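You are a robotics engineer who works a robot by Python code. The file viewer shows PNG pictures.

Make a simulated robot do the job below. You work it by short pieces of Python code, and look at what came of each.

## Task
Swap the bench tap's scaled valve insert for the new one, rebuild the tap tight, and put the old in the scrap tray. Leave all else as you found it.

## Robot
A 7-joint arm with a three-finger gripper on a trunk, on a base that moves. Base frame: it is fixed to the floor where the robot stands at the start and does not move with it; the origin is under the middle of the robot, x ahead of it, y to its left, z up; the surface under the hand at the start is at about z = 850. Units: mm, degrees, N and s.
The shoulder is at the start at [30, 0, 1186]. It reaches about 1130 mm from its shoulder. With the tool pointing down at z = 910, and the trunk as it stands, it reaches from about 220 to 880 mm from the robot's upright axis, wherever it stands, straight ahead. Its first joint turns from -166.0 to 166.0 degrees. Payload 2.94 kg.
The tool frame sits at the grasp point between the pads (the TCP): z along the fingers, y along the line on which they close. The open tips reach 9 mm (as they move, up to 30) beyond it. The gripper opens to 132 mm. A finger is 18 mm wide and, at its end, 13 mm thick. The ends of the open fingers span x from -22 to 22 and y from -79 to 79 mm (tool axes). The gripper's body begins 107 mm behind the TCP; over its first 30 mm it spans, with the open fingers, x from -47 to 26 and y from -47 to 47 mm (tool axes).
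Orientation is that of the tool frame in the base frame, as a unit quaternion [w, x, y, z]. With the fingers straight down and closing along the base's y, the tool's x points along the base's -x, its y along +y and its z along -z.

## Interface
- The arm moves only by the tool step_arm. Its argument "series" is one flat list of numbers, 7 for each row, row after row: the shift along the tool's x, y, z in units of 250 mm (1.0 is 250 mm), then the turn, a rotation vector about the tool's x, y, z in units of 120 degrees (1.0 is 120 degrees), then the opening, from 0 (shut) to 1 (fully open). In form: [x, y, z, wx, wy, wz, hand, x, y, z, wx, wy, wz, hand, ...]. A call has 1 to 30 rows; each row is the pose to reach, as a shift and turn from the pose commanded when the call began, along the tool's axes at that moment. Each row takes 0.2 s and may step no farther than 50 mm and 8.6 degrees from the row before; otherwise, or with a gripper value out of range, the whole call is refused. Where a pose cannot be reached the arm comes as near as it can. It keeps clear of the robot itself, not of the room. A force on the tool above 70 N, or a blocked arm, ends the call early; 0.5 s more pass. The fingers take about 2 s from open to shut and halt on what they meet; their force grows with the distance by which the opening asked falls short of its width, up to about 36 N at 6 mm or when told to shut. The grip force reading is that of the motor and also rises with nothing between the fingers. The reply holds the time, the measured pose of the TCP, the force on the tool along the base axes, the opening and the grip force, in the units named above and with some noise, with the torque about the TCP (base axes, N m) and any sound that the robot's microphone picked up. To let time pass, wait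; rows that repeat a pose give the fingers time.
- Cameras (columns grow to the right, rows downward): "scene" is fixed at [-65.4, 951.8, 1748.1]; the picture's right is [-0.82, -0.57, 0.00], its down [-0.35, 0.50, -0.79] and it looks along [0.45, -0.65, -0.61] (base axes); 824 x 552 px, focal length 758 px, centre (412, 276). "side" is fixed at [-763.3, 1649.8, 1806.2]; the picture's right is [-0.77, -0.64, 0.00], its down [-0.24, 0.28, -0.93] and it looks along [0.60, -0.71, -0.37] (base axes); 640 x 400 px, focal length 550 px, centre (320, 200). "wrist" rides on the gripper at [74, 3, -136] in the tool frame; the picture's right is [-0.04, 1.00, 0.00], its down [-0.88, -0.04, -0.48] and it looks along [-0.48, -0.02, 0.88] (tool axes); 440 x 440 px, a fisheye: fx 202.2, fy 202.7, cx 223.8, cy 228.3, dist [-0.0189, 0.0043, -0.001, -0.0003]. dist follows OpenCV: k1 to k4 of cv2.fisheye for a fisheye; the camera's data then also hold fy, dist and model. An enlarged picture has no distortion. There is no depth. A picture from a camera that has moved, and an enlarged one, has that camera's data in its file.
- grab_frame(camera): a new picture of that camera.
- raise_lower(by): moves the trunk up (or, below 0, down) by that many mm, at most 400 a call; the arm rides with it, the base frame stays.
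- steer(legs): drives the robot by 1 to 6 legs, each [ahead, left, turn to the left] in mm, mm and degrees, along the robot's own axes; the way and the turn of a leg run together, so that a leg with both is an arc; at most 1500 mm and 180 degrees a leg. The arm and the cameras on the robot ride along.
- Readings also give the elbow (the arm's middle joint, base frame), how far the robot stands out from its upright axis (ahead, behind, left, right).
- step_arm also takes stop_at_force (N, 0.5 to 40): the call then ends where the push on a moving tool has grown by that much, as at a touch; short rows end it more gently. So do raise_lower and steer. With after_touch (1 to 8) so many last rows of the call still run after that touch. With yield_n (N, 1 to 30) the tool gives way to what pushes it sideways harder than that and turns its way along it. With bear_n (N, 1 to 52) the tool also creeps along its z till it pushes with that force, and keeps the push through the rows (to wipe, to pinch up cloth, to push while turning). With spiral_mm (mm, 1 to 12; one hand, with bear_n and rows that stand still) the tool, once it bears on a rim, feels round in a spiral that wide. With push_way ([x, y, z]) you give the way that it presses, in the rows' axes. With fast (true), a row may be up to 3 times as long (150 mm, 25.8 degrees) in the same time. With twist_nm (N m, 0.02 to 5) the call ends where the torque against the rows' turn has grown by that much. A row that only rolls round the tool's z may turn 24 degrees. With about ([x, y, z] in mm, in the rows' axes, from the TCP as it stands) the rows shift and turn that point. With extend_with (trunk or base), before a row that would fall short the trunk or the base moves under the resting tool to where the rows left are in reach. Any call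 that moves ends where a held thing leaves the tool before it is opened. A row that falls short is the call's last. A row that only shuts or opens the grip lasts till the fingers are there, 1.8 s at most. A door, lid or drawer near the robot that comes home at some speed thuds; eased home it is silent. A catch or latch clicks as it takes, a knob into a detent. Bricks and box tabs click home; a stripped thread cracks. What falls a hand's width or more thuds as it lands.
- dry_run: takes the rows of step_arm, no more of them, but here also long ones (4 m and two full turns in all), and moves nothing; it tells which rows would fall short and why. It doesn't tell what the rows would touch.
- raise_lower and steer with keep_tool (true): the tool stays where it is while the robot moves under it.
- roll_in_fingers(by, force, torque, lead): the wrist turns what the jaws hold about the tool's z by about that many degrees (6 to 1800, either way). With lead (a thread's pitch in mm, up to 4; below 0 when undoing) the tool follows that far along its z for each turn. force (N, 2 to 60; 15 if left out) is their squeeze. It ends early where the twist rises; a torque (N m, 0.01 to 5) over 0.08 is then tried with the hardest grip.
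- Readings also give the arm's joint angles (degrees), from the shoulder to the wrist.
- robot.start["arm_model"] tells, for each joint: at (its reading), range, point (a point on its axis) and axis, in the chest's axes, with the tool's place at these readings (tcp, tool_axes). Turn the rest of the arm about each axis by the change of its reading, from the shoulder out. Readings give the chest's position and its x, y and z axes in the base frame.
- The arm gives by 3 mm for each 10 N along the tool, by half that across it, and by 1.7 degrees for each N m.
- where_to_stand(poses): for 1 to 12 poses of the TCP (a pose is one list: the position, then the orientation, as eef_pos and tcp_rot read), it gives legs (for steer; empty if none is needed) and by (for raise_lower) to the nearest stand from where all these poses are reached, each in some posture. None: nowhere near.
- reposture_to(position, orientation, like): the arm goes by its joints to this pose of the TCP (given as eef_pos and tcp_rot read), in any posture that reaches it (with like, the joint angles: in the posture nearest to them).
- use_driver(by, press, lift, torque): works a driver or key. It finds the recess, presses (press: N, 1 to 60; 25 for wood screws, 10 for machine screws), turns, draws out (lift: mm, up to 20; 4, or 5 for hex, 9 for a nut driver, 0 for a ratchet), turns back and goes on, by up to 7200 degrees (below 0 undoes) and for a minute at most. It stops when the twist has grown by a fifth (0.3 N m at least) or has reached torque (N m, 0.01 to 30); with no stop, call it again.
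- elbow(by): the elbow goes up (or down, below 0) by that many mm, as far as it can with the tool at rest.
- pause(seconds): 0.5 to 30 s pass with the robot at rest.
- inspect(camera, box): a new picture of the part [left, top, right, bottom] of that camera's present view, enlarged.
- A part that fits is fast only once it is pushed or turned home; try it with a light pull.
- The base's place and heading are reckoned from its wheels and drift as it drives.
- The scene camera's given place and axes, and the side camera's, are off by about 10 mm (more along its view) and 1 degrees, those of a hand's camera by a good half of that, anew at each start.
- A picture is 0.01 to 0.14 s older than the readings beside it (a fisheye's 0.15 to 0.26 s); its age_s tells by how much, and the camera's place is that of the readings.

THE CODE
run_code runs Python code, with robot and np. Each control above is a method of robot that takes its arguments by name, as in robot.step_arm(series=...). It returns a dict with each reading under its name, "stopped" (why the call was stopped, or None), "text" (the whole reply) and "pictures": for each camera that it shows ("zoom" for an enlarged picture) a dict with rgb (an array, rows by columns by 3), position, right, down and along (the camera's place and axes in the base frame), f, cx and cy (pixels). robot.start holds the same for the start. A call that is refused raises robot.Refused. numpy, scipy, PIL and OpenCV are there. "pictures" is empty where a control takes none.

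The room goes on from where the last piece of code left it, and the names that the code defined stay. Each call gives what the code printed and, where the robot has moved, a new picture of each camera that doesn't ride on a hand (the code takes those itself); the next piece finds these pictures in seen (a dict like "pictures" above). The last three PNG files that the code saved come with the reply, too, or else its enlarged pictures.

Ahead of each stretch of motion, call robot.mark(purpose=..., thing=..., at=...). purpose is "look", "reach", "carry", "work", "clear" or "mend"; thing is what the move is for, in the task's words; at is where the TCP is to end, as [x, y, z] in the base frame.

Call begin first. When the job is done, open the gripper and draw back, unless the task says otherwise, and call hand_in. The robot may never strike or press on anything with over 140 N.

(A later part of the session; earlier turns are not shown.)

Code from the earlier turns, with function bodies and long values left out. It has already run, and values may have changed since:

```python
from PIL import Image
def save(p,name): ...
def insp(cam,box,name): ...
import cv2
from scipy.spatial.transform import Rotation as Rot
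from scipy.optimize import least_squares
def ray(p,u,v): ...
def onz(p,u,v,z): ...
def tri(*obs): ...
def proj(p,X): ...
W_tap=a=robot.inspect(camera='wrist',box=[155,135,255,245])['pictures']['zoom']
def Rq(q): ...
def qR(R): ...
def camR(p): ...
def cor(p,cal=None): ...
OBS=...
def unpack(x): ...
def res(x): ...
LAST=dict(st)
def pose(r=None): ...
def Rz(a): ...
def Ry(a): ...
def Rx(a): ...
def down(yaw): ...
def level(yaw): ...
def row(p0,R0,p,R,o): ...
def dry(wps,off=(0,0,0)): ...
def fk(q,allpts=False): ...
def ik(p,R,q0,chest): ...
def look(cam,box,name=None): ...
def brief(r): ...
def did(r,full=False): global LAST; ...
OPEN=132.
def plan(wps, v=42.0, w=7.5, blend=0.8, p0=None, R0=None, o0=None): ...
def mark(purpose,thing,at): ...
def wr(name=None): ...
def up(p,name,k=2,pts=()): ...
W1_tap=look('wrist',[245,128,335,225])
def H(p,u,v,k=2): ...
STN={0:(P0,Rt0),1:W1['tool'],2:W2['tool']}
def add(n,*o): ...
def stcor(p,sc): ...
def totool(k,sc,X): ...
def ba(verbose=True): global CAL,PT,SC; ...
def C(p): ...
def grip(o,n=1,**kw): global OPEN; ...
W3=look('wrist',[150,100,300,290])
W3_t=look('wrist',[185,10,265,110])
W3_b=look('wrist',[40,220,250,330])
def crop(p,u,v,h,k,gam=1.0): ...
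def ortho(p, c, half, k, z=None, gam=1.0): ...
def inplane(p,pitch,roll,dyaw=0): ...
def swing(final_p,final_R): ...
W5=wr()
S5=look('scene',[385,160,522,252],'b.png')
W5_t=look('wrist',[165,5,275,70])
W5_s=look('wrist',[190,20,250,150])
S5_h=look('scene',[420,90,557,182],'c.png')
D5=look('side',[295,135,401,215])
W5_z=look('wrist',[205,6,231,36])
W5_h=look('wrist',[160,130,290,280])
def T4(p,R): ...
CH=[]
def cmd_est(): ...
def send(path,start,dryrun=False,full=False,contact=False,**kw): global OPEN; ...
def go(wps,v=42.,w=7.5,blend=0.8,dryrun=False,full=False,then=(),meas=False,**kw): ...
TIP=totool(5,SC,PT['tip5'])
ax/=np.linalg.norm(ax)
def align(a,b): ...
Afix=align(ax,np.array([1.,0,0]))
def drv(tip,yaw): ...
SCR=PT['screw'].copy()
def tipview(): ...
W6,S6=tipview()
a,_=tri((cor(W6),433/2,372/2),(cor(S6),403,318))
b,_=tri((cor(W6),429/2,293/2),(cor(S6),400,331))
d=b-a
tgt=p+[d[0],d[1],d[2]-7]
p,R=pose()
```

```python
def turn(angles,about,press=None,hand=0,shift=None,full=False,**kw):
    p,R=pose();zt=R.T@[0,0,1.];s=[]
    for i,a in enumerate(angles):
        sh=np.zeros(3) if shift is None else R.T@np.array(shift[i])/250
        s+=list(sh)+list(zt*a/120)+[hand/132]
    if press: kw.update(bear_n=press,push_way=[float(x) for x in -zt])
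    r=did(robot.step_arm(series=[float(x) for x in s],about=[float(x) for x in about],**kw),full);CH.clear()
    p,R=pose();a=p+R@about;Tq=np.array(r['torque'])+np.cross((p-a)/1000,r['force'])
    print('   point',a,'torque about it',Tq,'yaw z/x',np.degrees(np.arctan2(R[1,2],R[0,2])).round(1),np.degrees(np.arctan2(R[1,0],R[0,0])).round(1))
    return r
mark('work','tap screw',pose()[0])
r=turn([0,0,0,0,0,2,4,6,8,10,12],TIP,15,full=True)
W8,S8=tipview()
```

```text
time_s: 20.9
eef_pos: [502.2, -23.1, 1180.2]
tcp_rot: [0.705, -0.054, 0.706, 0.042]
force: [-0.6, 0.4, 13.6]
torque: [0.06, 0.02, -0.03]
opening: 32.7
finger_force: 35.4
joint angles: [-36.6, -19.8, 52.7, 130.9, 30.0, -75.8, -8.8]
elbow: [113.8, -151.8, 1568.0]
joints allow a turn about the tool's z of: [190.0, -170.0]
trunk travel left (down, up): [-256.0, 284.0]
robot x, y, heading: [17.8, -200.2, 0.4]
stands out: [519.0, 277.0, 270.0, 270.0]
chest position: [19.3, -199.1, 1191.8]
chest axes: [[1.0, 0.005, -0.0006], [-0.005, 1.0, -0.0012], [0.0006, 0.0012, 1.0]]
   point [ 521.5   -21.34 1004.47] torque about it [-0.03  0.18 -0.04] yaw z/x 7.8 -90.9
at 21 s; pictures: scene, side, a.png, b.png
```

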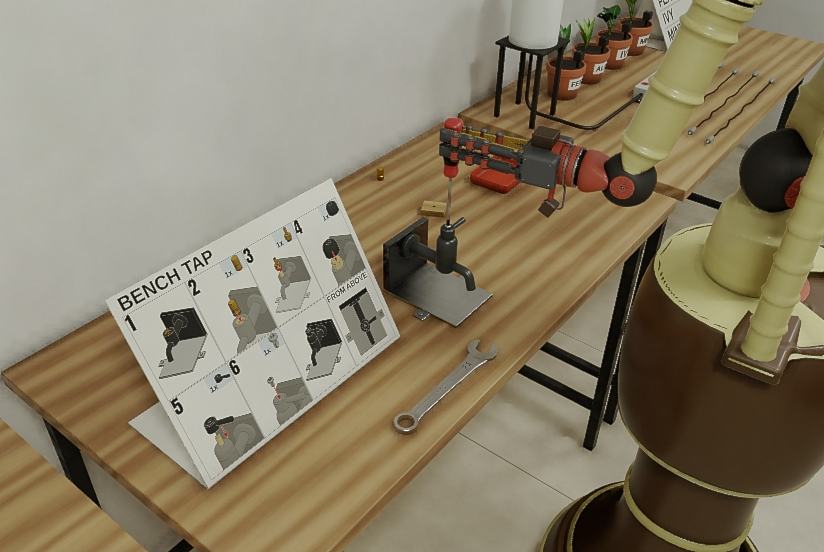

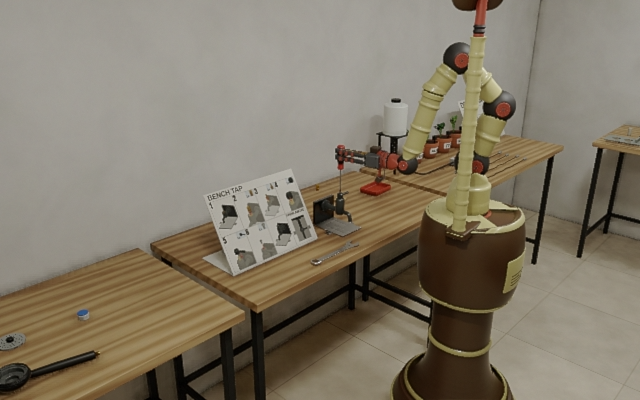

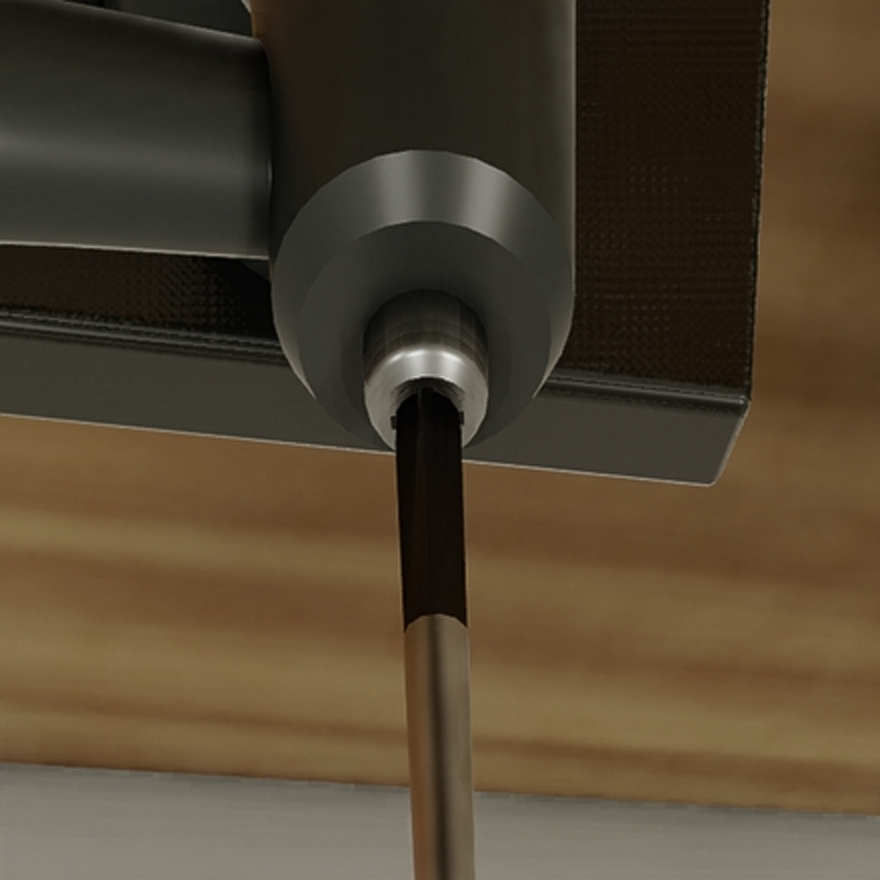

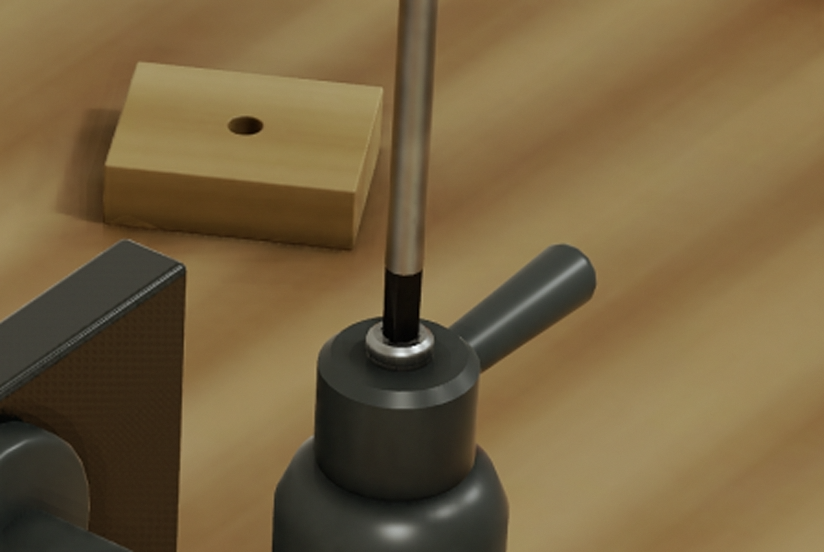

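```python
r=turn([2,5,8,11,14,17,20],TIP,15)
W9,S9=tipview()
```

```text
t 22.7 pos [506.1, -28.9, 1181.2] q [0.684, -0.176, 0.687, 0.17] F [-1.5, 1.5, 15.6] T [0.4, 0.15, -0.01] open 32.3 grip 36.2 stop None
   joints [-11.1, -21.4, 53.2, 132.2, -17.6, -74.5, 4.4]
   point [ 522.19  -19.29 1005.4 ] torque about it [-0.01  0.14 -0.05] yaw z/x 28.3 -102.4
at 23 s; pictures: scene, side, a.png, b.png
```

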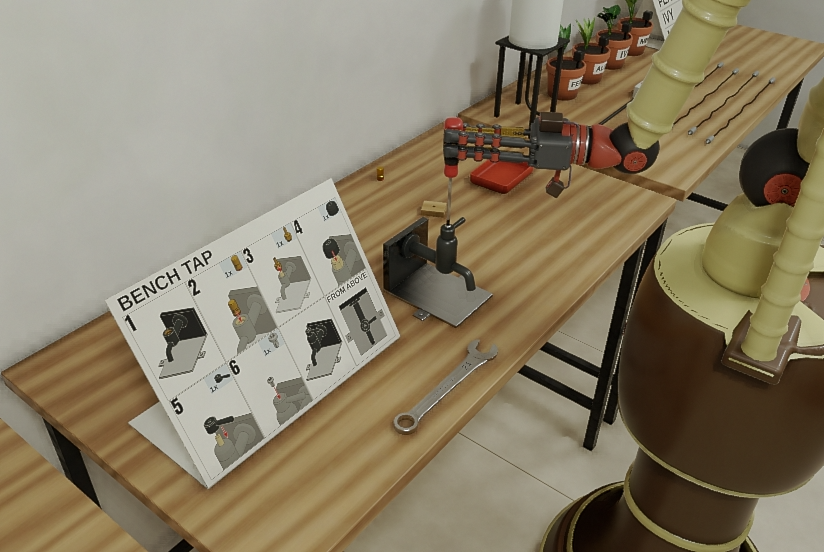

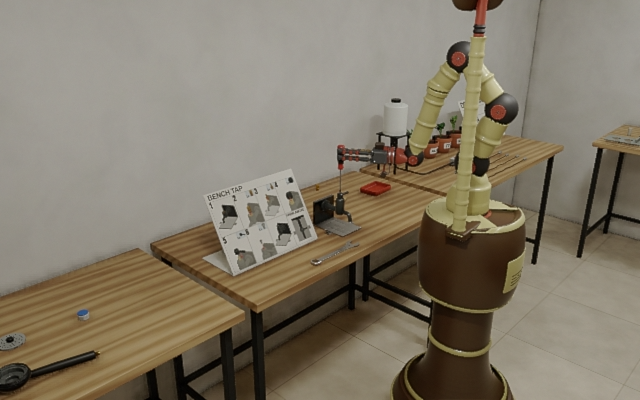

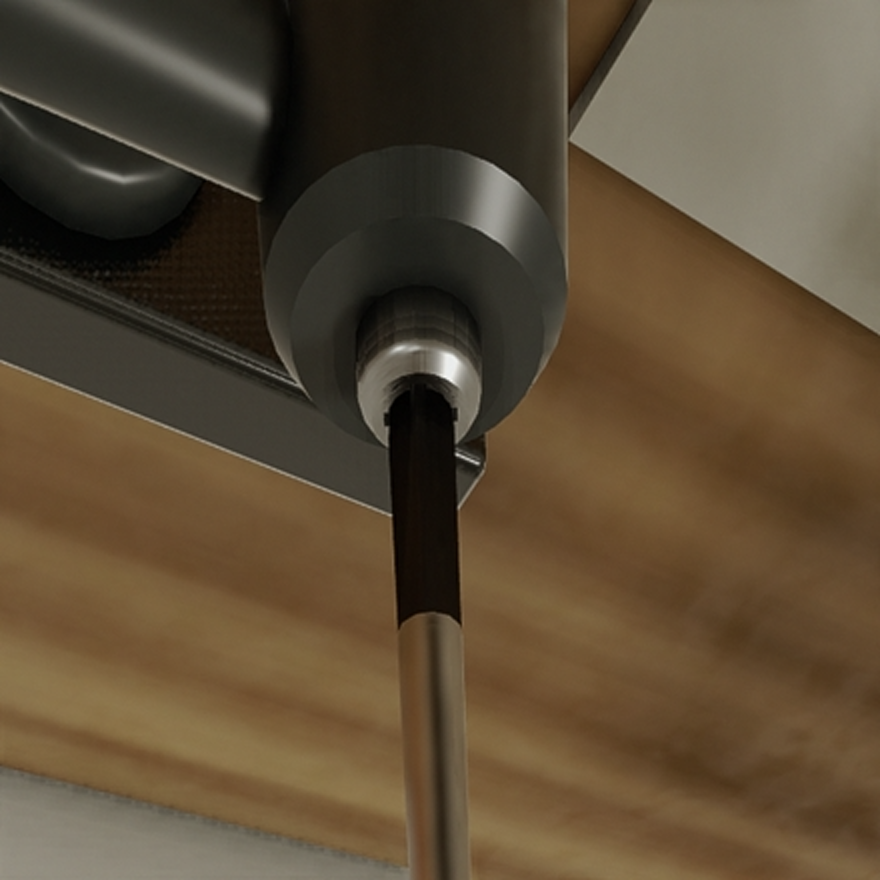

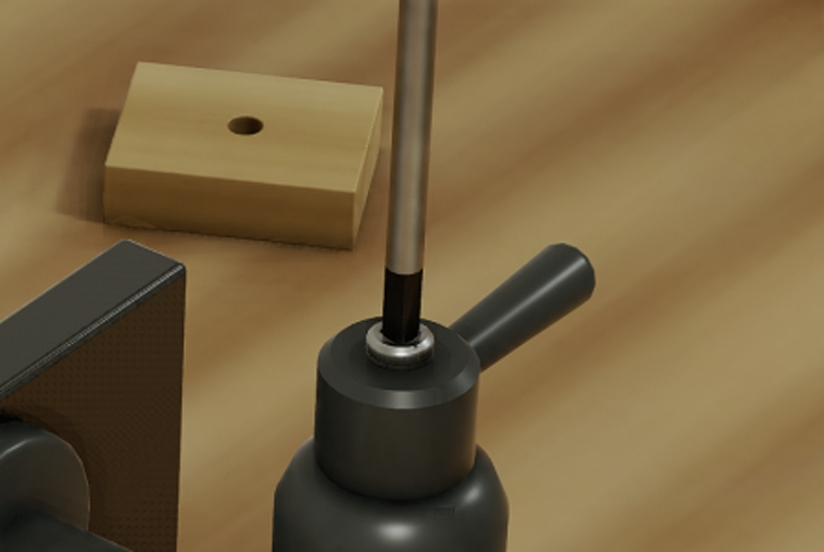

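```python
p,R=pose()
Ppark=np.array([635,-170,882.]);Rpark=inplane(Ppark,0,0)@Ry(-2.0)
print(Rpark,Ppark+Rpark@TIP)
W=[(p+[0,0,22],R,0,20),((530,-75,1205),inplane((530,-75),84,0),0),((575,-135,1150),inplane((575,-135),62,0),0),((610,-165,1060),inplane((610,-165),35,0),0),((630,-170,965),inplane((630,-170),12,0),0),(Ppark+[0,0,30],Rpark,0),(Ppark+[0,0,6],Rpark,0,20)]
def check(W,pts=(),**kw):
    q=np.array(LAST['joint angles']);ch=np.array(LAST['chest position'])
    for p,R,o in plan(W,**kw):
        q,e=ik(p,R,q,ch);print(p.round(0),*[(p+R@t).round(0) for t in pts],q.round(0),round(e,1))
check(W,[TIP]);go(W,dryrun=True)
```

```text
[[-1.   -0.05  0.03]
 [-0.05  1.    0.  ]
 [-0.03  0.   -1.  ]] [ 460.27 -177.22  856.07]
[ 506.  -29. 1182.] [ 522.  -19. 1007.] [-11. -21.  53. 131. -18. -74.   4.] 0.0
[ 507.  -30. 1191.] [ 522.  -21. 1015.] [-11. -22.  52. 132. -17. -72.   5.] 0.0
[ 512.  -41. 1202.] [ 525.  -33. 1026.] [-12. -23.  49. 133. -14. -68.   5.] 0.0
[ 524.  -62. 1203.] [ 528.  -58. 1027.] [-13. -24.  47. 134.  -6. -62.   2.] 0.0
[ 537.  -84. 1195.] [ 527.  -84. 1018.] [-13. -23.  44. 134.  -1. -54.   1.] 0.0
[ 552. -105. 1178.] [ 520. -108. 1004.] [-11. -22.  41. 133.  -1. -45.   1.] 0.0
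[ 567. -124. 1159.] [ 513. -129.  991.] [ -8. -19.  38. 130.  -1. -35.   1.] 0.0
[ 579. -138. 1137.] [ 504. -145.  977.] [ -7. -16.  36. 127.  -0. -26.   0.] 0.0
[ 590. -148. 1112.] [ 494. -155.  964.] [ -6. -11.  34. 124.  -1. -17.   1.] 0.0
[ 600. -156. 1086.] [ 485. -163.  952.] [ -5.  -7.  33. 120.  -1.  -8.   1.] 0.0
[ 609. -163. 1059.] [ 477. -170.  942.] [ -4.   0.  29. 117.  -3.  -1.   3.] 0.0
[ 616. -167. 1029.] [ 470. -173.  930.] [ -4.   6.  27. 112.  -0.   8.   0.] 0.0
[ 623. -168.  997.] [ 465. -175.  919.] [ -3.  12.  26. 106.  -0.  16.   0.] 0.0
[ 629. -170.  963.] [ 462. -177.  907.] [ -3.  19.  25. 101.  -0.  23.   0.] 0.0
[ 633. -170.  926.] [ 460. -177.  891.] [-3. 26. 24. 95. -0. 30.  0.] 0.0
[ 635. -170.  900.] [ 460. -177.  873.] [-3. 30. 24. 92. -0. 32.  0.] 0.0
[ 635. -170.  889.] [ 460. -177.  863.] [-3. 31. 24. 92. -0. 31.  0.] 0.0
[ 635. -170.  888.] [ 460. -177.  862.] [-3. 31. 24. 92. -0. 31.  0.] 0.0
18 rows
every row is in reach
at 23 s; pictures: scene, side
```

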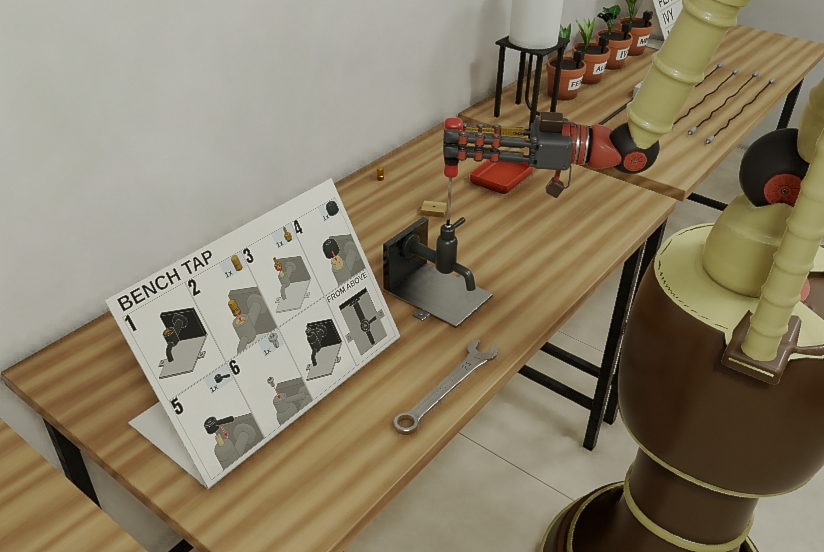

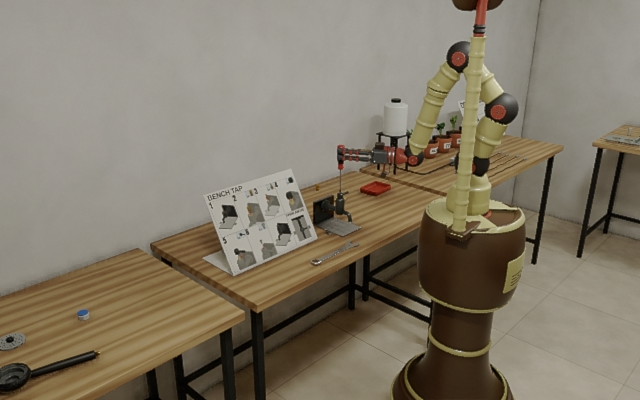

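```python
W=[(p+[0,0,36],R,0,20),((530,-80,1222),inplane((530,-80),84,0),0),((575,-140,1165),inplane((575,-140),62,0),0),((610,-166,1070),inplane((610,-166),35,0),0),((630,-170,970),inplane((630,-170),12,0),0),(Ppark+[0,0,36],Rpark,0),(Ppark+[0,0,12],Rpark,0,20)]
mark('carry','screwdriver',Ppark)
go(W)
W10=wr();up(W10,'a.png')
```

```text
19 rows
t 26.8 pos [631.5, -174.4, 887.9] q [0.018, -0.026, 0.999, -0.005] F [0.3, 0.1, -1.0] T [0.02, -0.05, -0.03] open 32.3 grip 35.6 stop None
   joints [-2.7, 27.0, 27.5, 92.4, -1.2, 30.8, 1.0]
   err [-3.5 -4.4 -6.1] [-0.62 -0.08 -0.08]
at 27 s; pictures: scene, side, a.png
```

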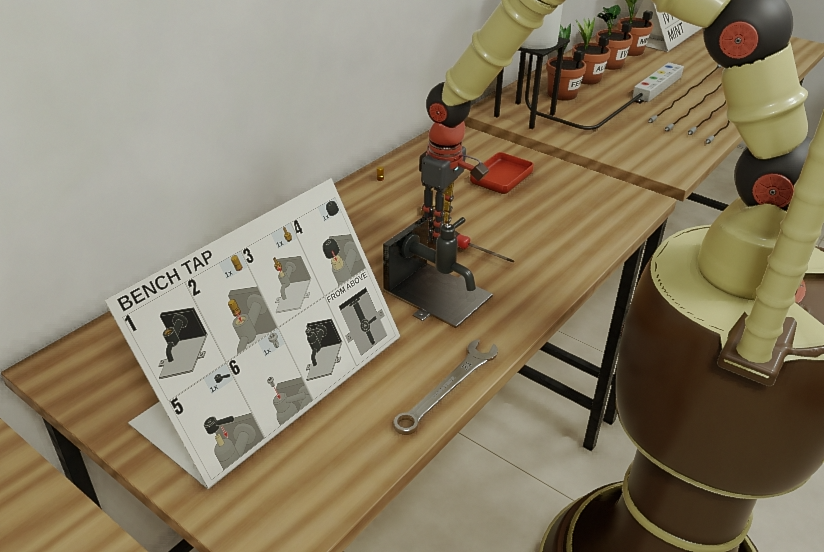

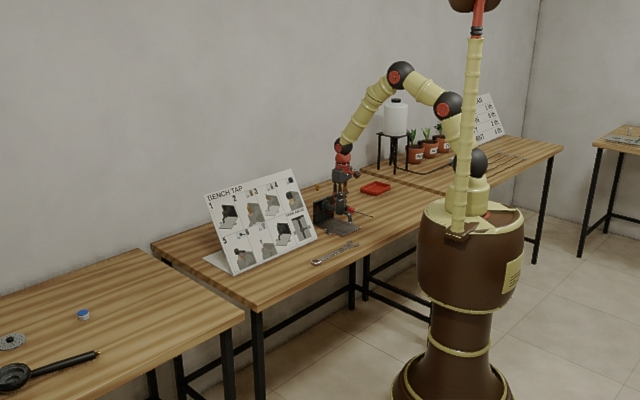

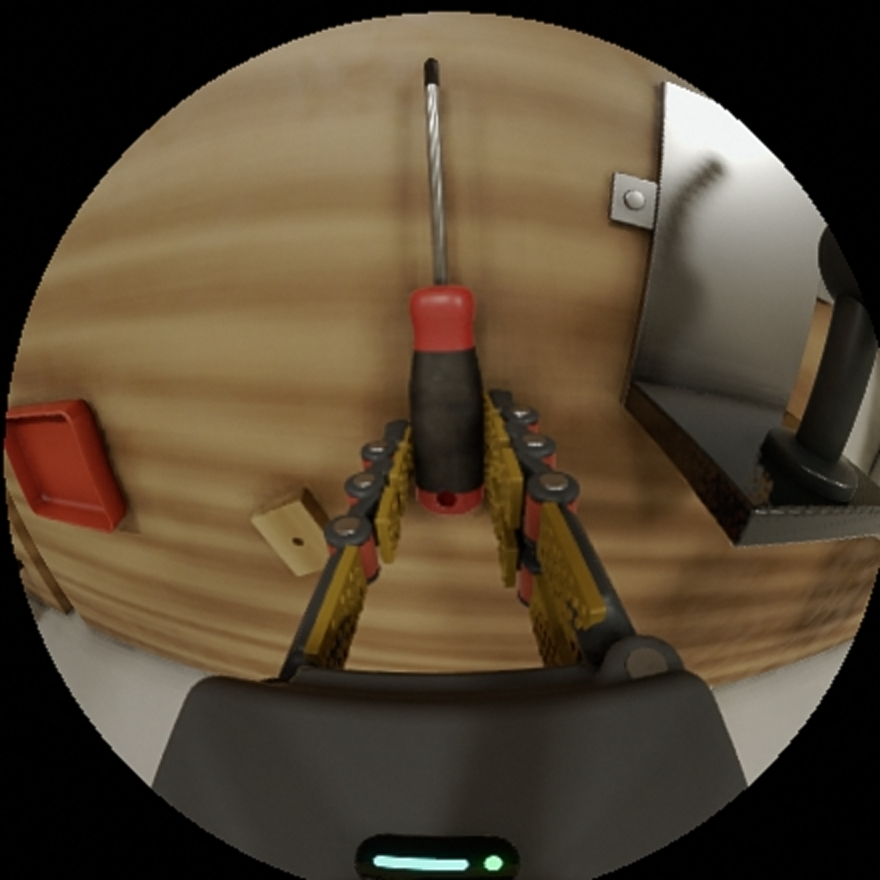

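```python
def unloaded():
    p,R=pose();F=np.array(LAST['force']);Tq=np.array(LAST['torque'])
    if np.linalg.norm(F)<2.5: F=F*0
    if np.linalg.norm(Tq)<0.1: Tq=Tq*0
    f=R.T@F;p=p-R@(f*[.15,.15,.3]);R=Rot.from_rotvec(-np.radians(1.7*Tq)).as_matrix()@R
    return p,R
_ce=cmd_est
def cmd_est():
    if not CH: CH.append((np.eye(4),T4(*unloaded())))
    return _ce()
def touch(d,F=3,step=2.0,o=None,**kw):
    p,R=pose();d=np.array(d,float);n=int(np.ceil(np.linalg.norm(d)/step));o=OPEN if o is None else o
    s=[float(x) for i in range(1,n+1) for x in list(R.T@d*i/n/250)+[0,0,0,o/132]]
    r=did(robot.step_arm(series=s,stop_at_force=F,**kw));CH.clear();return r
r=touch([0,0,-10],4)
```

```text
time_s: 28.2
eef_pos: [632.1, -174.9, 883.5]
tcp_rot: [0.017, -0.026, 1.0, -0.002]
force: [0.0, -0.2, -0.3]
torque: [-0.04, -0.07, 0.02]
opening: 32.3
finger_force: 36.2
joint angles: [-2.5, 27.6, 27.6, 91.9, -0.4, 30.7, 0.1]
elbow: [358.7, -186.8, 1481.0]
joints allow a turn about the tool's z of: [170.0, -170.0]
trunk travel left (down, up): [-251.0, 289.0]
robot x, y, heading: [17.8, -200.2, 0.4]
stands out: [660.0, 277.0, 270.0, 270.0]
chest position: [24.0, -199.6, 1185.6]
chest axes: [[1.0, 0.005, -0.0054], [-0.005, 1.0, -0.0011], [0.0054, 0.0011, 1.0]]
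stopped in row 4: the force on the tool changed by as much as was asked; the commanded pose now lies on the row's line, as far along as the tool got
at 28 s; pictures: scene, side
```

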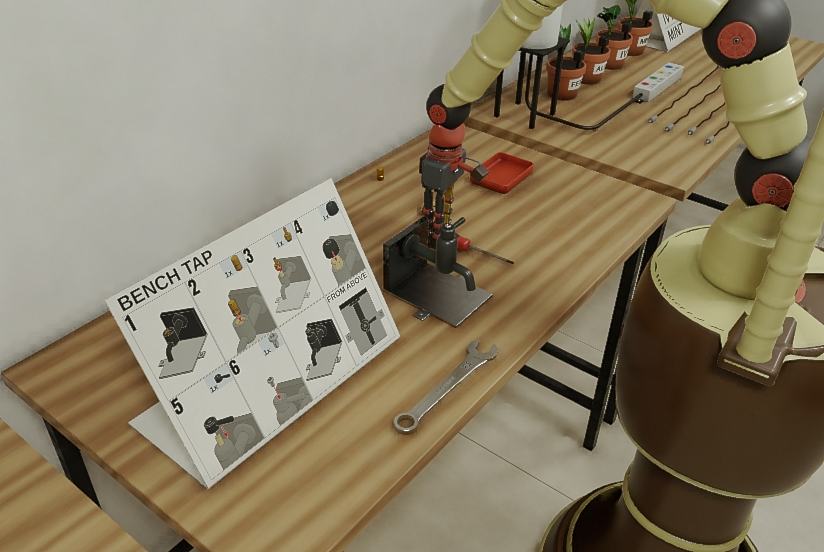

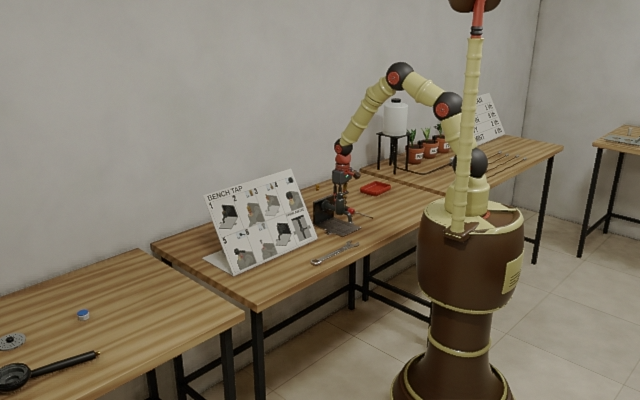

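```python
PARK=pose()
mark('clear','screwdriver',PARK[0]+[0,0,60])
grip(48)
p,R=pose()
AXIS=np.array([519.6,-21.5])
Rt=down(0)
mark('reach','tap screw',[*AXIS,1052])
go([(p+[0,0,70],R,48),((600,-135,1050),down(2),36),((545,-50,1075),Rt,24),((*AXIS,1068),Rt,20),((*AXIS,1052),Rt,20,15)])
W11=look('wrist',[180,170,270,260]);up(W11,'a.png')
S11=look('scene',[385,160,522,252],'b.png')
W11w=wr();up(W11w,'c.png')
```

```text
t 28.9 pos [632.8, -174.1, 881.7] q [0.016, -0.026, 1.0, -0.002] F [-0.5, -0.5, 1.4] T [0.02, -0.01, 0.0] open 48.4 grip 0.1 stop None
   joints [-2.4, 27.7, 27.6, 91.9, -0.5, 30.8, 0.1]
12 rows
t 32.3 pos [517.8, -22.2, 1053.4] q [0.002, 0.0, 1.0, 0.0] F [-0.2, -0.2, 0.0] T [0.02, -0.03, -0.05] open 20.3 grip 0.1 stop None
   joints [-20.6, 6.5, 23.3, 104.4, -0.1, 45.3, 20.9]
   err [-1.8 -0.7  1.4] [ 0.   -0.23  0.  ]
at 32 s; pictures: scene, side, a.png, b.png, c.png
```

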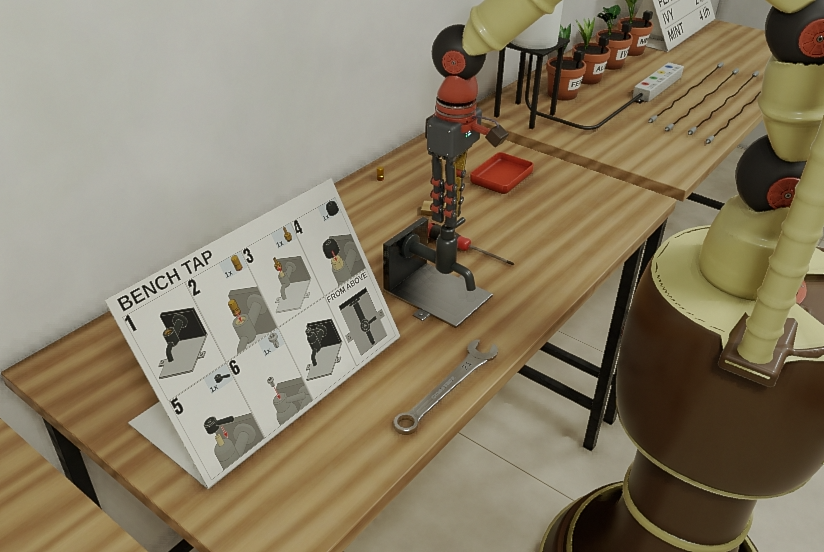

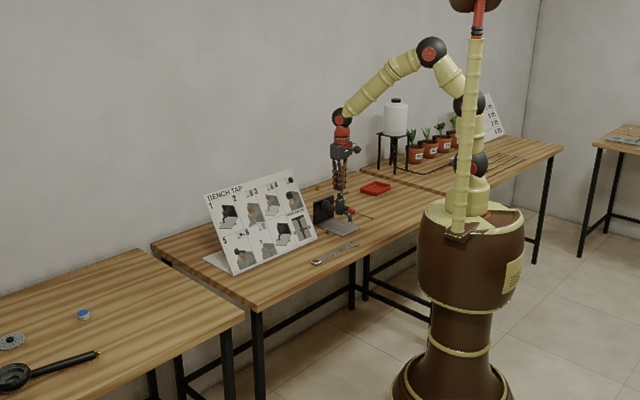

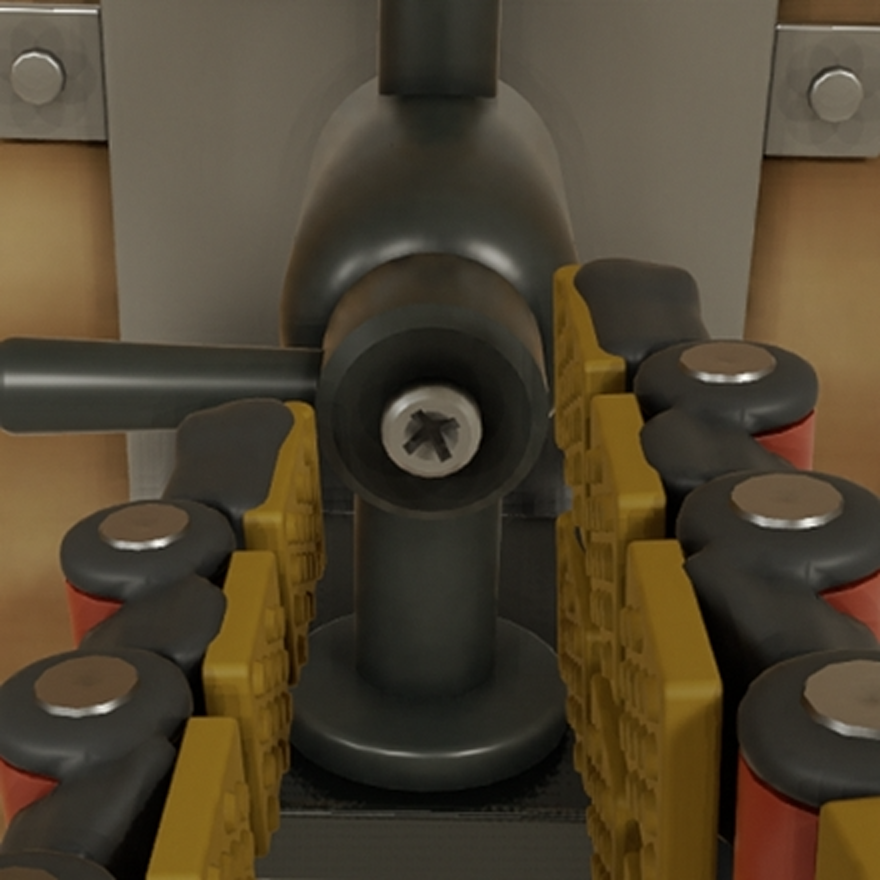

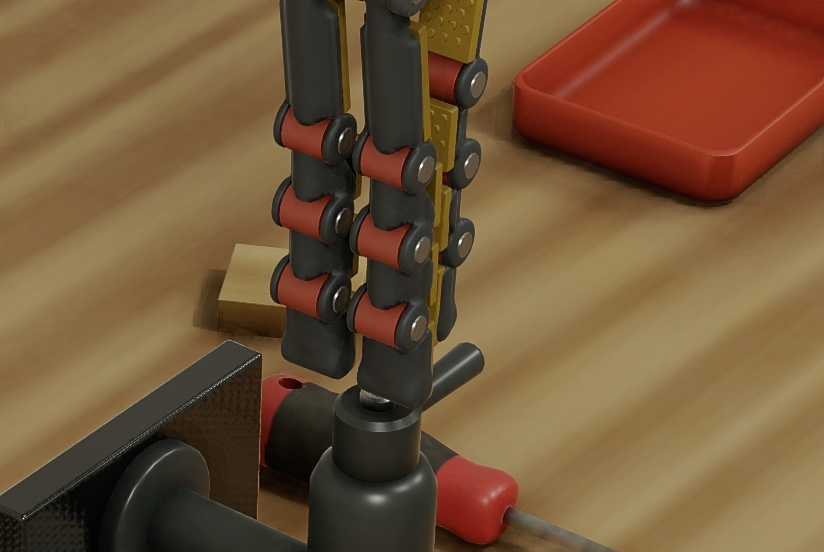

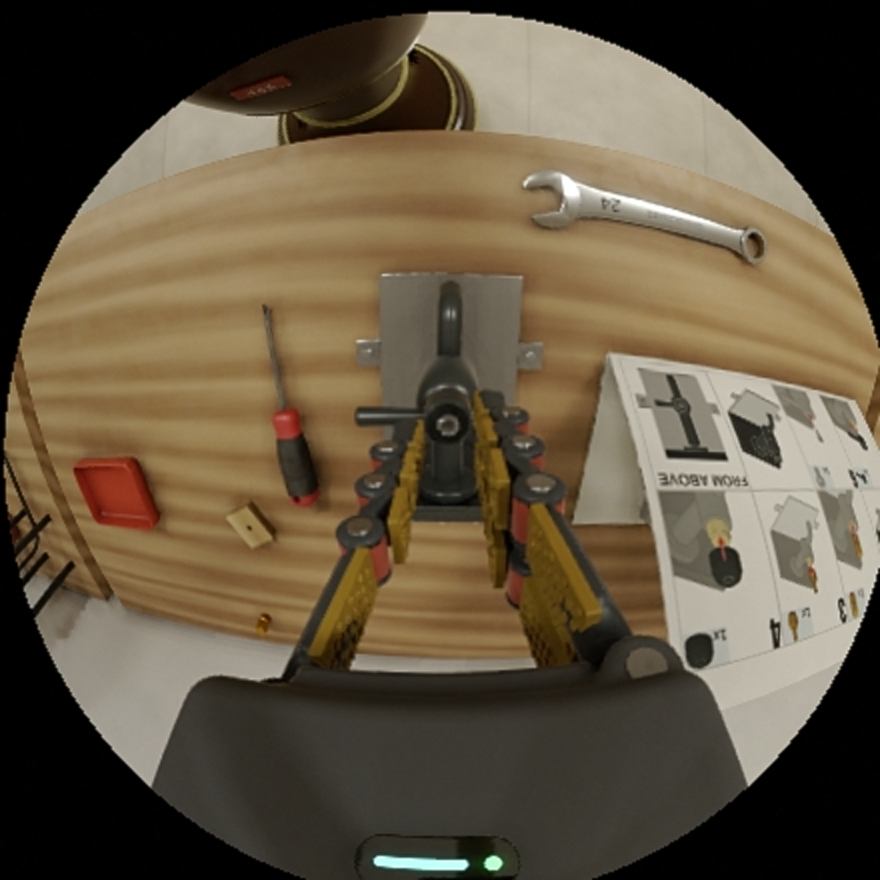

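```python
W11_sp=look('wrist',[255,80,390,140]);up(W11_sp,'a.png')
W11_pl=look('wrist',[170,125,280,200]);up(W11_pl,'b.png')
W11_bl=look('wrist',[100,235,160,325]);up(W11_bl,'c.png')
```

```text
at 32 s; pictures: a.png, b.png, c.png
```

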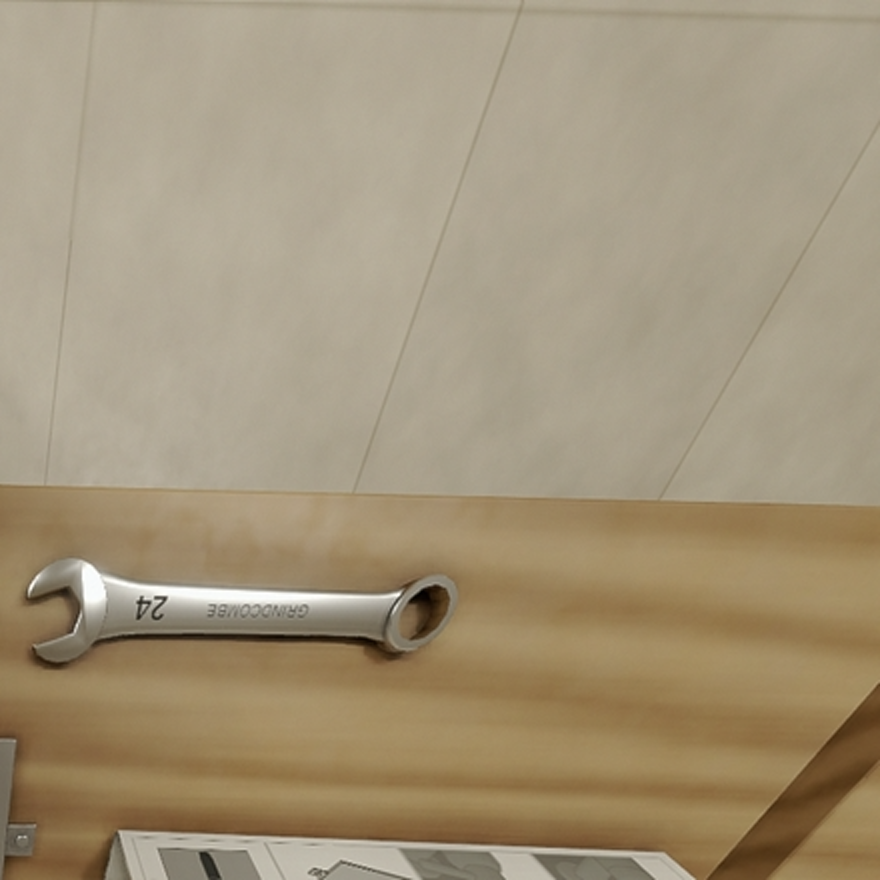

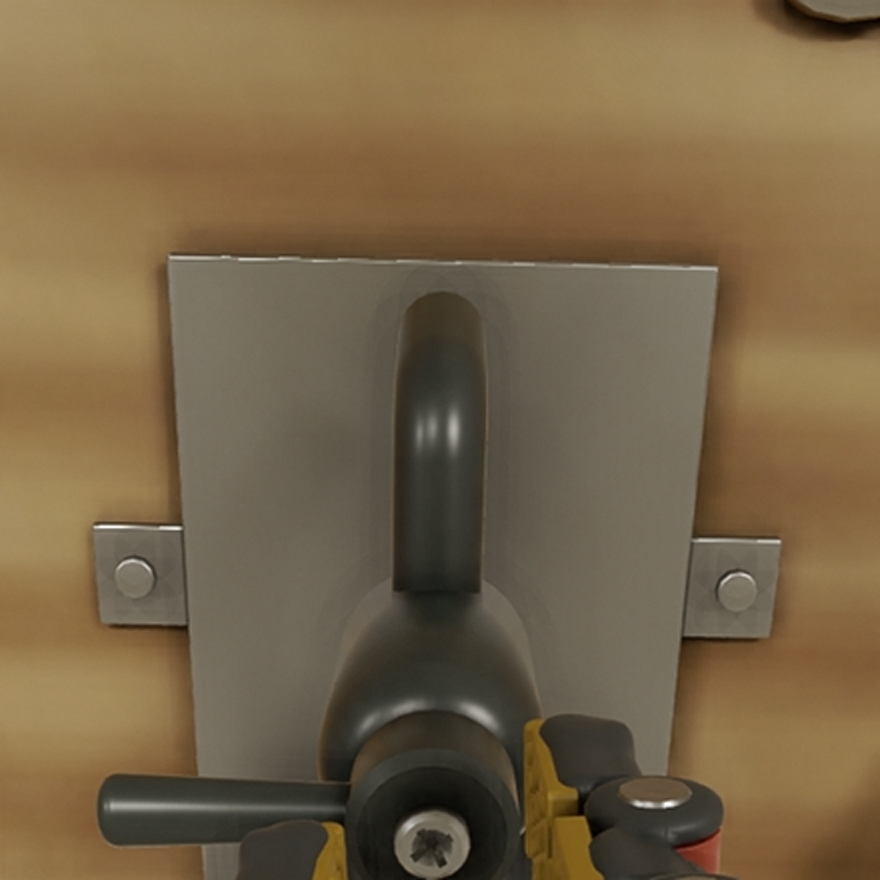

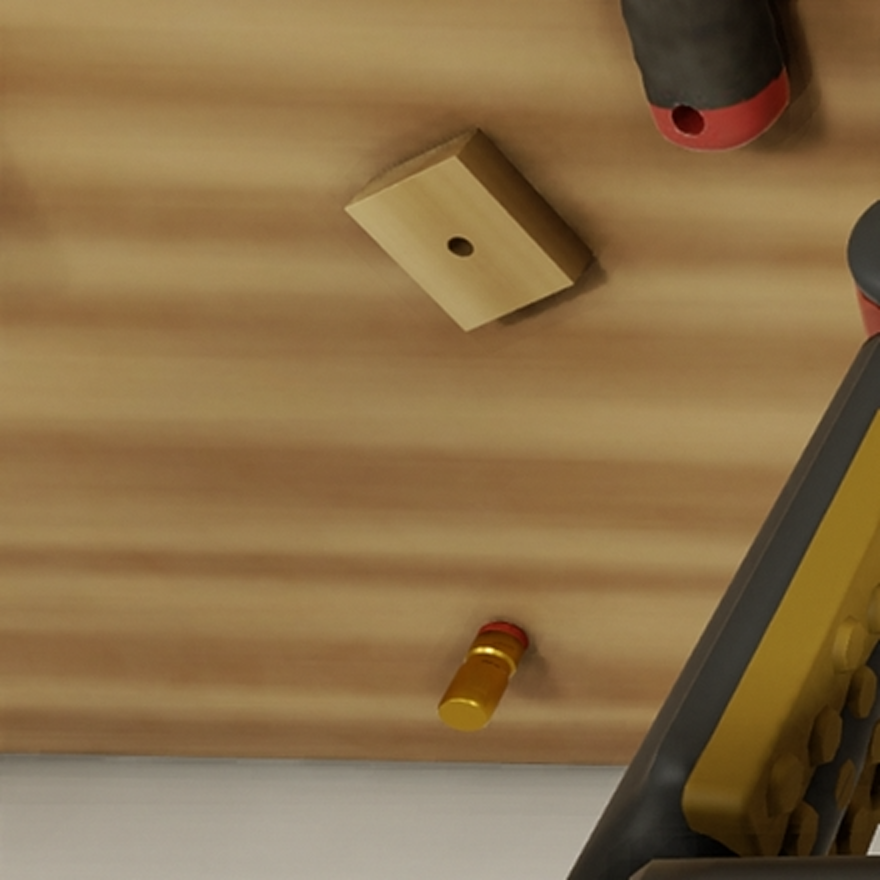

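```python
STN[11]=W11['tool']
for p in (W11,W11_sp,W11_pl,W11_bl): p['stn']=11
add('screw',H(W11,432,434));add('pc1',H(W11_pl,717,267));add('pc2',H(W11_pl,169,255));add('bolt1',H(W11_pl,736,592));add('bolt2',H(W11_pl,134,578))
add('ring',H(W11_sp,425,613));add('j1',H(W11_sp,27,597));add('j2',H(W11_sp,33,649))
add('bh',H(W11_bl,460,246));add('b1',H(W11_bl,467,331));add('b2',H(W11_bl,345,208));add('b3',H(W11_bl,456,155));add('b4',H(W11_bl,574,284));add('ins',H(W11_bl,463,713))
add('F3',H(W11,728,361),(S11,419,328));add('F2',H(W11,787,500),(S11,423,249));add('T2',H(W11,86,686),(S11,464,243))
# the thumb pins seen in S11 are the upper three
OBS['T2']=[H(W11,86,686),(S11,472,163)];OBS['T3']=[H(W11,143,525),(S11,464,243)]
def ex1(cal,sc,P):
    T={n:totool(11,sc,P[n]) for n in('F3','F2','T2','T3')}
    return [(T['T2'][1]+T['F2'][1])/.4,(T['T3'][1]+T['F3'][1])/.4,(T['T2'][2]-T['F2'][2])/.4,(T['T3'][2]-T['F3'][2])/.4]
EXTRA=[ex1]
ba()
for n in ('F3','F2','T2','T3','screw'): print(n,totool(11,SC,PT[n]))
```

```text
{'scene': array([-4.63,  5.78, 13.57,  0.74,  0.73, -0.88]), 'side': array([-0.45,  4.13, -4.84,  0.4 ,  0.21, -0.13]), 'wrist': array([  0.98,  -2.38, -12.37,   0.46,  -0.27,  -0.41])} cost 89.37797187937534
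{0: array([-0.49, -2.59,  0.37,  0.03, -0.03,  0.02]), 1: array([-0.3 , -0.15, -0.06, -0.04,  0.07,  0.01]), 2: array([ 0.16,  1.84, -0.89,  0.06, -0.08,  0.  ]), 3: array([-1.01, -0.18, -0.  , -0.01, -0.01, -0.  ]), 5: array([ 0.14, -0.15, -0.07, -0.05, -0.01,  0.01]), 11: array([ 0.36,  0.15,  0.24, -0.03, -0.06, -0.02])}
sd wrist [0.24 0.58 0.51 0.09 0.07 0.08]
screw [ 519.07  -22.51 1009.83] [0.61 0.39 0.54] [1.2, 2.3, 0.4, 0.6, 2.1, 1.8] 
pc1 [452.39  40.99 853.01] [0.67 0.64 0.9 ] [0.0, 0.2, 0.9, 0.8, 0.2] 
pc2 [445.6  -78.29 852.9 ] [0.62 0.56 0.92] [0.2, 1.3, 1.0, 0.3, 0.5] 
bolt1 [523.    49.4  854.24] [0.69 0.65 0.94] [0.5, 0.7, 1.8, 1.0, 0.6] 
wt1 [621.3   31.75 958.03] [0.65 0.62 0.59] [0.5, 0.2, 0.7] 
wt2 [615.19 -88.17 958.13] [0.53 0.46 0.59] [0.4, 0.7, 0.1, 0.1, 1.2] 
wt3 [609.13  31.6  957.95] [0.68 0.68 0.59] [0.8, 0.7] 
wt4 [602.52 -87.3  957.98] [0.52 0.45 0.58] [0.7, 0.3, 0.1, 0.5, 0.4] 
ins [ 881.04 -307.66  880.3 ] [0.68 0.79 0.97] [0.6, 0.9, 0.4, 0.6, 0.6, 0.3, 1.2, 1.2, 0.4, 1.2] 
ring [392.64 284.29 859.32] [0.95 1.11 0.89] [0.9, 0.4, 0.5, 1.2, 0.6] 
j1 [374.18  43.92 854.29] [0.78 0.77 0.93] [0.5, 0.2, 0.5, 0.6] 
j2 [399.92  49.17 853.99] [0.81 0.81 0.96] [0.6, 0.9, 1.8, 0.5] 
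tp1 [ 487.6   -62.26 1264.33] [0.76 0.91 0.71] [1.0, 2.2] [ 10.03 -82.78 -71.33]
tp2 [ 487.76  -61.25 1237.94] [0.7  0.77 0.67] [2.5, 0.7] [  9.83 -81.73 -44.95]
tp3 [ 487.21  -60.26 1211.75] [0.72 0.75 0.67] [3.0, 0.6] [ 10.34 -80.69 -18.76]
fp1 [ 472.81  102.79 1264.67] [0.75 0.78 0.56] [0.2, 0.7] [ 24.78  82.28 -71.88]
fp2 [ 472.51  101.91 1237.89] [0.74 0.75 0.58] [0.6, 0.5] [ 25.04  81.44 -45.1 ]
fp3 [ 472.5   101.05 1211.55] [0.73 0.73 0.58] [0.1, 0.3] [ 25.01  80.61 -18.76]
tt1 [ 487.56  -48.3  1183.36] [0.68 0.75 0.7 ] [0.5, 0.1] [  9.95 -68.7    9.62]
tt2 [ 506.19  -47.73 1182.18] [0.71 0.75 0.76] [1.3, 1.1] [ -8.68 -68.13  10.77]
bolt2 [514.72 -95.38 854.27] [0.62 0.57 0.98] [0.6, 1.0, 0.2] 
bh [ 700.62 -262.6   864.48] [0.57 0.58 0.72] [0.5, 0.6, 1.0, 0.3, 0.5, 0.4] 
b1 [ 731.48 -270.14  864.12] [0.56 0.57 0.69] [0.7, 0.5, 0.5, 0.3, 0.3, 0.5] 
b2 [ 686.52 -291.34  864.12] [0.55 0.61 0.69] [0.7, 0.4, 0.9, 0.7, 0.3, 1.1] 
b3 [ 669.8  -254.98  863.98] [0.56 0.56 0.71] [0.3, 0.7, 0.7, 0.2, 0.6] 
b4 [ 714.97 -233.95  863.94] [0.55 0.55 0.72] [0.2, 0.4, 2.1, 0.7, 1.1, 0.8] 
dtip [907.58  25.   855.54] [0.61 0.78 1.06] [0.5, 0.3, 0.4, 0.5] 
dhole [ 892.66 -165.79  881.99] [0.52 0.69 0.98] [0.8, 0.3, 0.9, 0.5, 1.0] 
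t2p1 [ 844.25 -126.73 1013.42] [0.45 0.75 0.78] [1.0, 1.0] [  9.29 -45.35 -54.88]
t2p2 [ 846.13 -126.65  987.55] [0.5  0.78 0.82] [0.8, 2.7] [  9.24 -44.86 -28.95]
t2p3 [ 848.28 -126.86  961.47] [0.43 0.7  0.82] [0.3, 0.6, 2.4] [  8.89 -44.12  -2.79]
f2p1 [ 934.16 -113.77 1018.18] [0.61 0.82 0.93] [0.6, 1.8] [ 22.51  44.64 -54.73]
f2p2 [ 935.42 -113.71  992.38] [0.56 0.77 0.94] [0.5, 0.7] [ 22.43  44.52 -28.9 ]
f2p3 [ 936.17 -113.76  966.22] [0.55 0.73 0.92] [0.6, 1.0] [22.25 43.86 -2.74]
t2t [ 861.71 -129.02  932.19] [0.47 0.73 0.93] [0.9, 0.5, 2.3] [  6.6  -32.28  27.15]
f2t [ 925.6  -115.65  936.02] [0.55 0.74 1.  ] [0.4, 0.5] [20.16 31.69 26.83]
tip5 [ 525.71  -23.68 1029.1 ] [0.63 0.45 0.65] [0.9, 0.3, 1.0, 0.8] 
hole5 [ 507.86  -26.39 1221.89] [0.57 0.51 0.6 ] [0.9, 0.6] 
blk5 [ 525.64  -23.79 1044.81] [0.63 0.49 0.63] [0.1, 0.2] 
F3 [ 493.4     2.75 1053.67] [0.61 0.4  0.65] [0.7, 2.4] 
F2 [ 493.22    3.38 1079.99] [0.62 0.4  0.62] [0.7, 2.1] 
T2 [ 507.19  -47.21 1079.34] [0.62 0.4  0.73] [0.3, 1.2] 
T3 [ 507.28  -46.72 1052.89] [0.64 0.38 0.76] [0.5, 2.5] 
F3 [24.78 24.8  -0.16]
F2 [ 24.82  25.41 -26.48]
T2 [ 10.83 -25.17 -25.73]
T3 [ 10.88 -24.67   0.72]
screw [-0.69 -0.43 43.82]
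at 32 s; pictures: none, as the robot has not moved
```

```python
p,R=pose()
mark('reach','tap screw',[519.2,-22.5,1034])
go([((519.2,-22.5,1040),Rt,16)],v=10,blend=0.4,meas=True)
r=touch([0,0,-10],3,1.25)
W12=look('wrist',[190,185,260,255]);up(W12,'a.png')
S12=look('scene',[420,195,478,245],'b.png')
```

```text
3 rows
t 33.4 pos [520.5, -22.4, 1039.4] q [0.001, 0.0, 1.0, -0.001] F [0.6, 1.1, -0.7] T [-0.01, -0.02, 0.0] open 16.6 grip 0.1 stop None
   joints [-20.6, 7.6, 24.0, 104.1, -0.2, 44.0, 21.0]
   err [ 1.3  0.1 -0.6] [-0.11 -0.11  0.  ]
time_s: 35.1
eef_pos: [521.3, -20.6, 1035.4]
tcp_rot: [0.001, 0.0, 1.0, -0.001]
force: [0.1, 0.0, -0.3]
torque: [0.01, 0.01, 0.01]
opening: 16.6
finger_force: 0.0
joint angles: [-20.6, 7.8, 24.2, 104.1, -0.1, 43.5, 21.0]
elbow: [219.9, -138.4, 1576.0]
joints allow a turn about the tool's z of: [150.0, -190.0]
trunk travel left (down, up): [-251.0, 289.0]
robot x, y, heading: [17.8, -200.2, 0.4]
stands out: [567.0, 277.0, 272.0, 270.0]
chest position: [22.5, -198.7, 1185.6]
chest axes: [[1.0, 0.0049, -0.004], [-0.0049, 1.0, -0.0022], [0.004, 0.0022, 1.0]]
stopped in row 6: the force on the tool changed by as much as was asked; the commanded pose now lies on the row's line, as far along as the tool got
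at 35 s; pictures: scene, side, a.png, b.png
```

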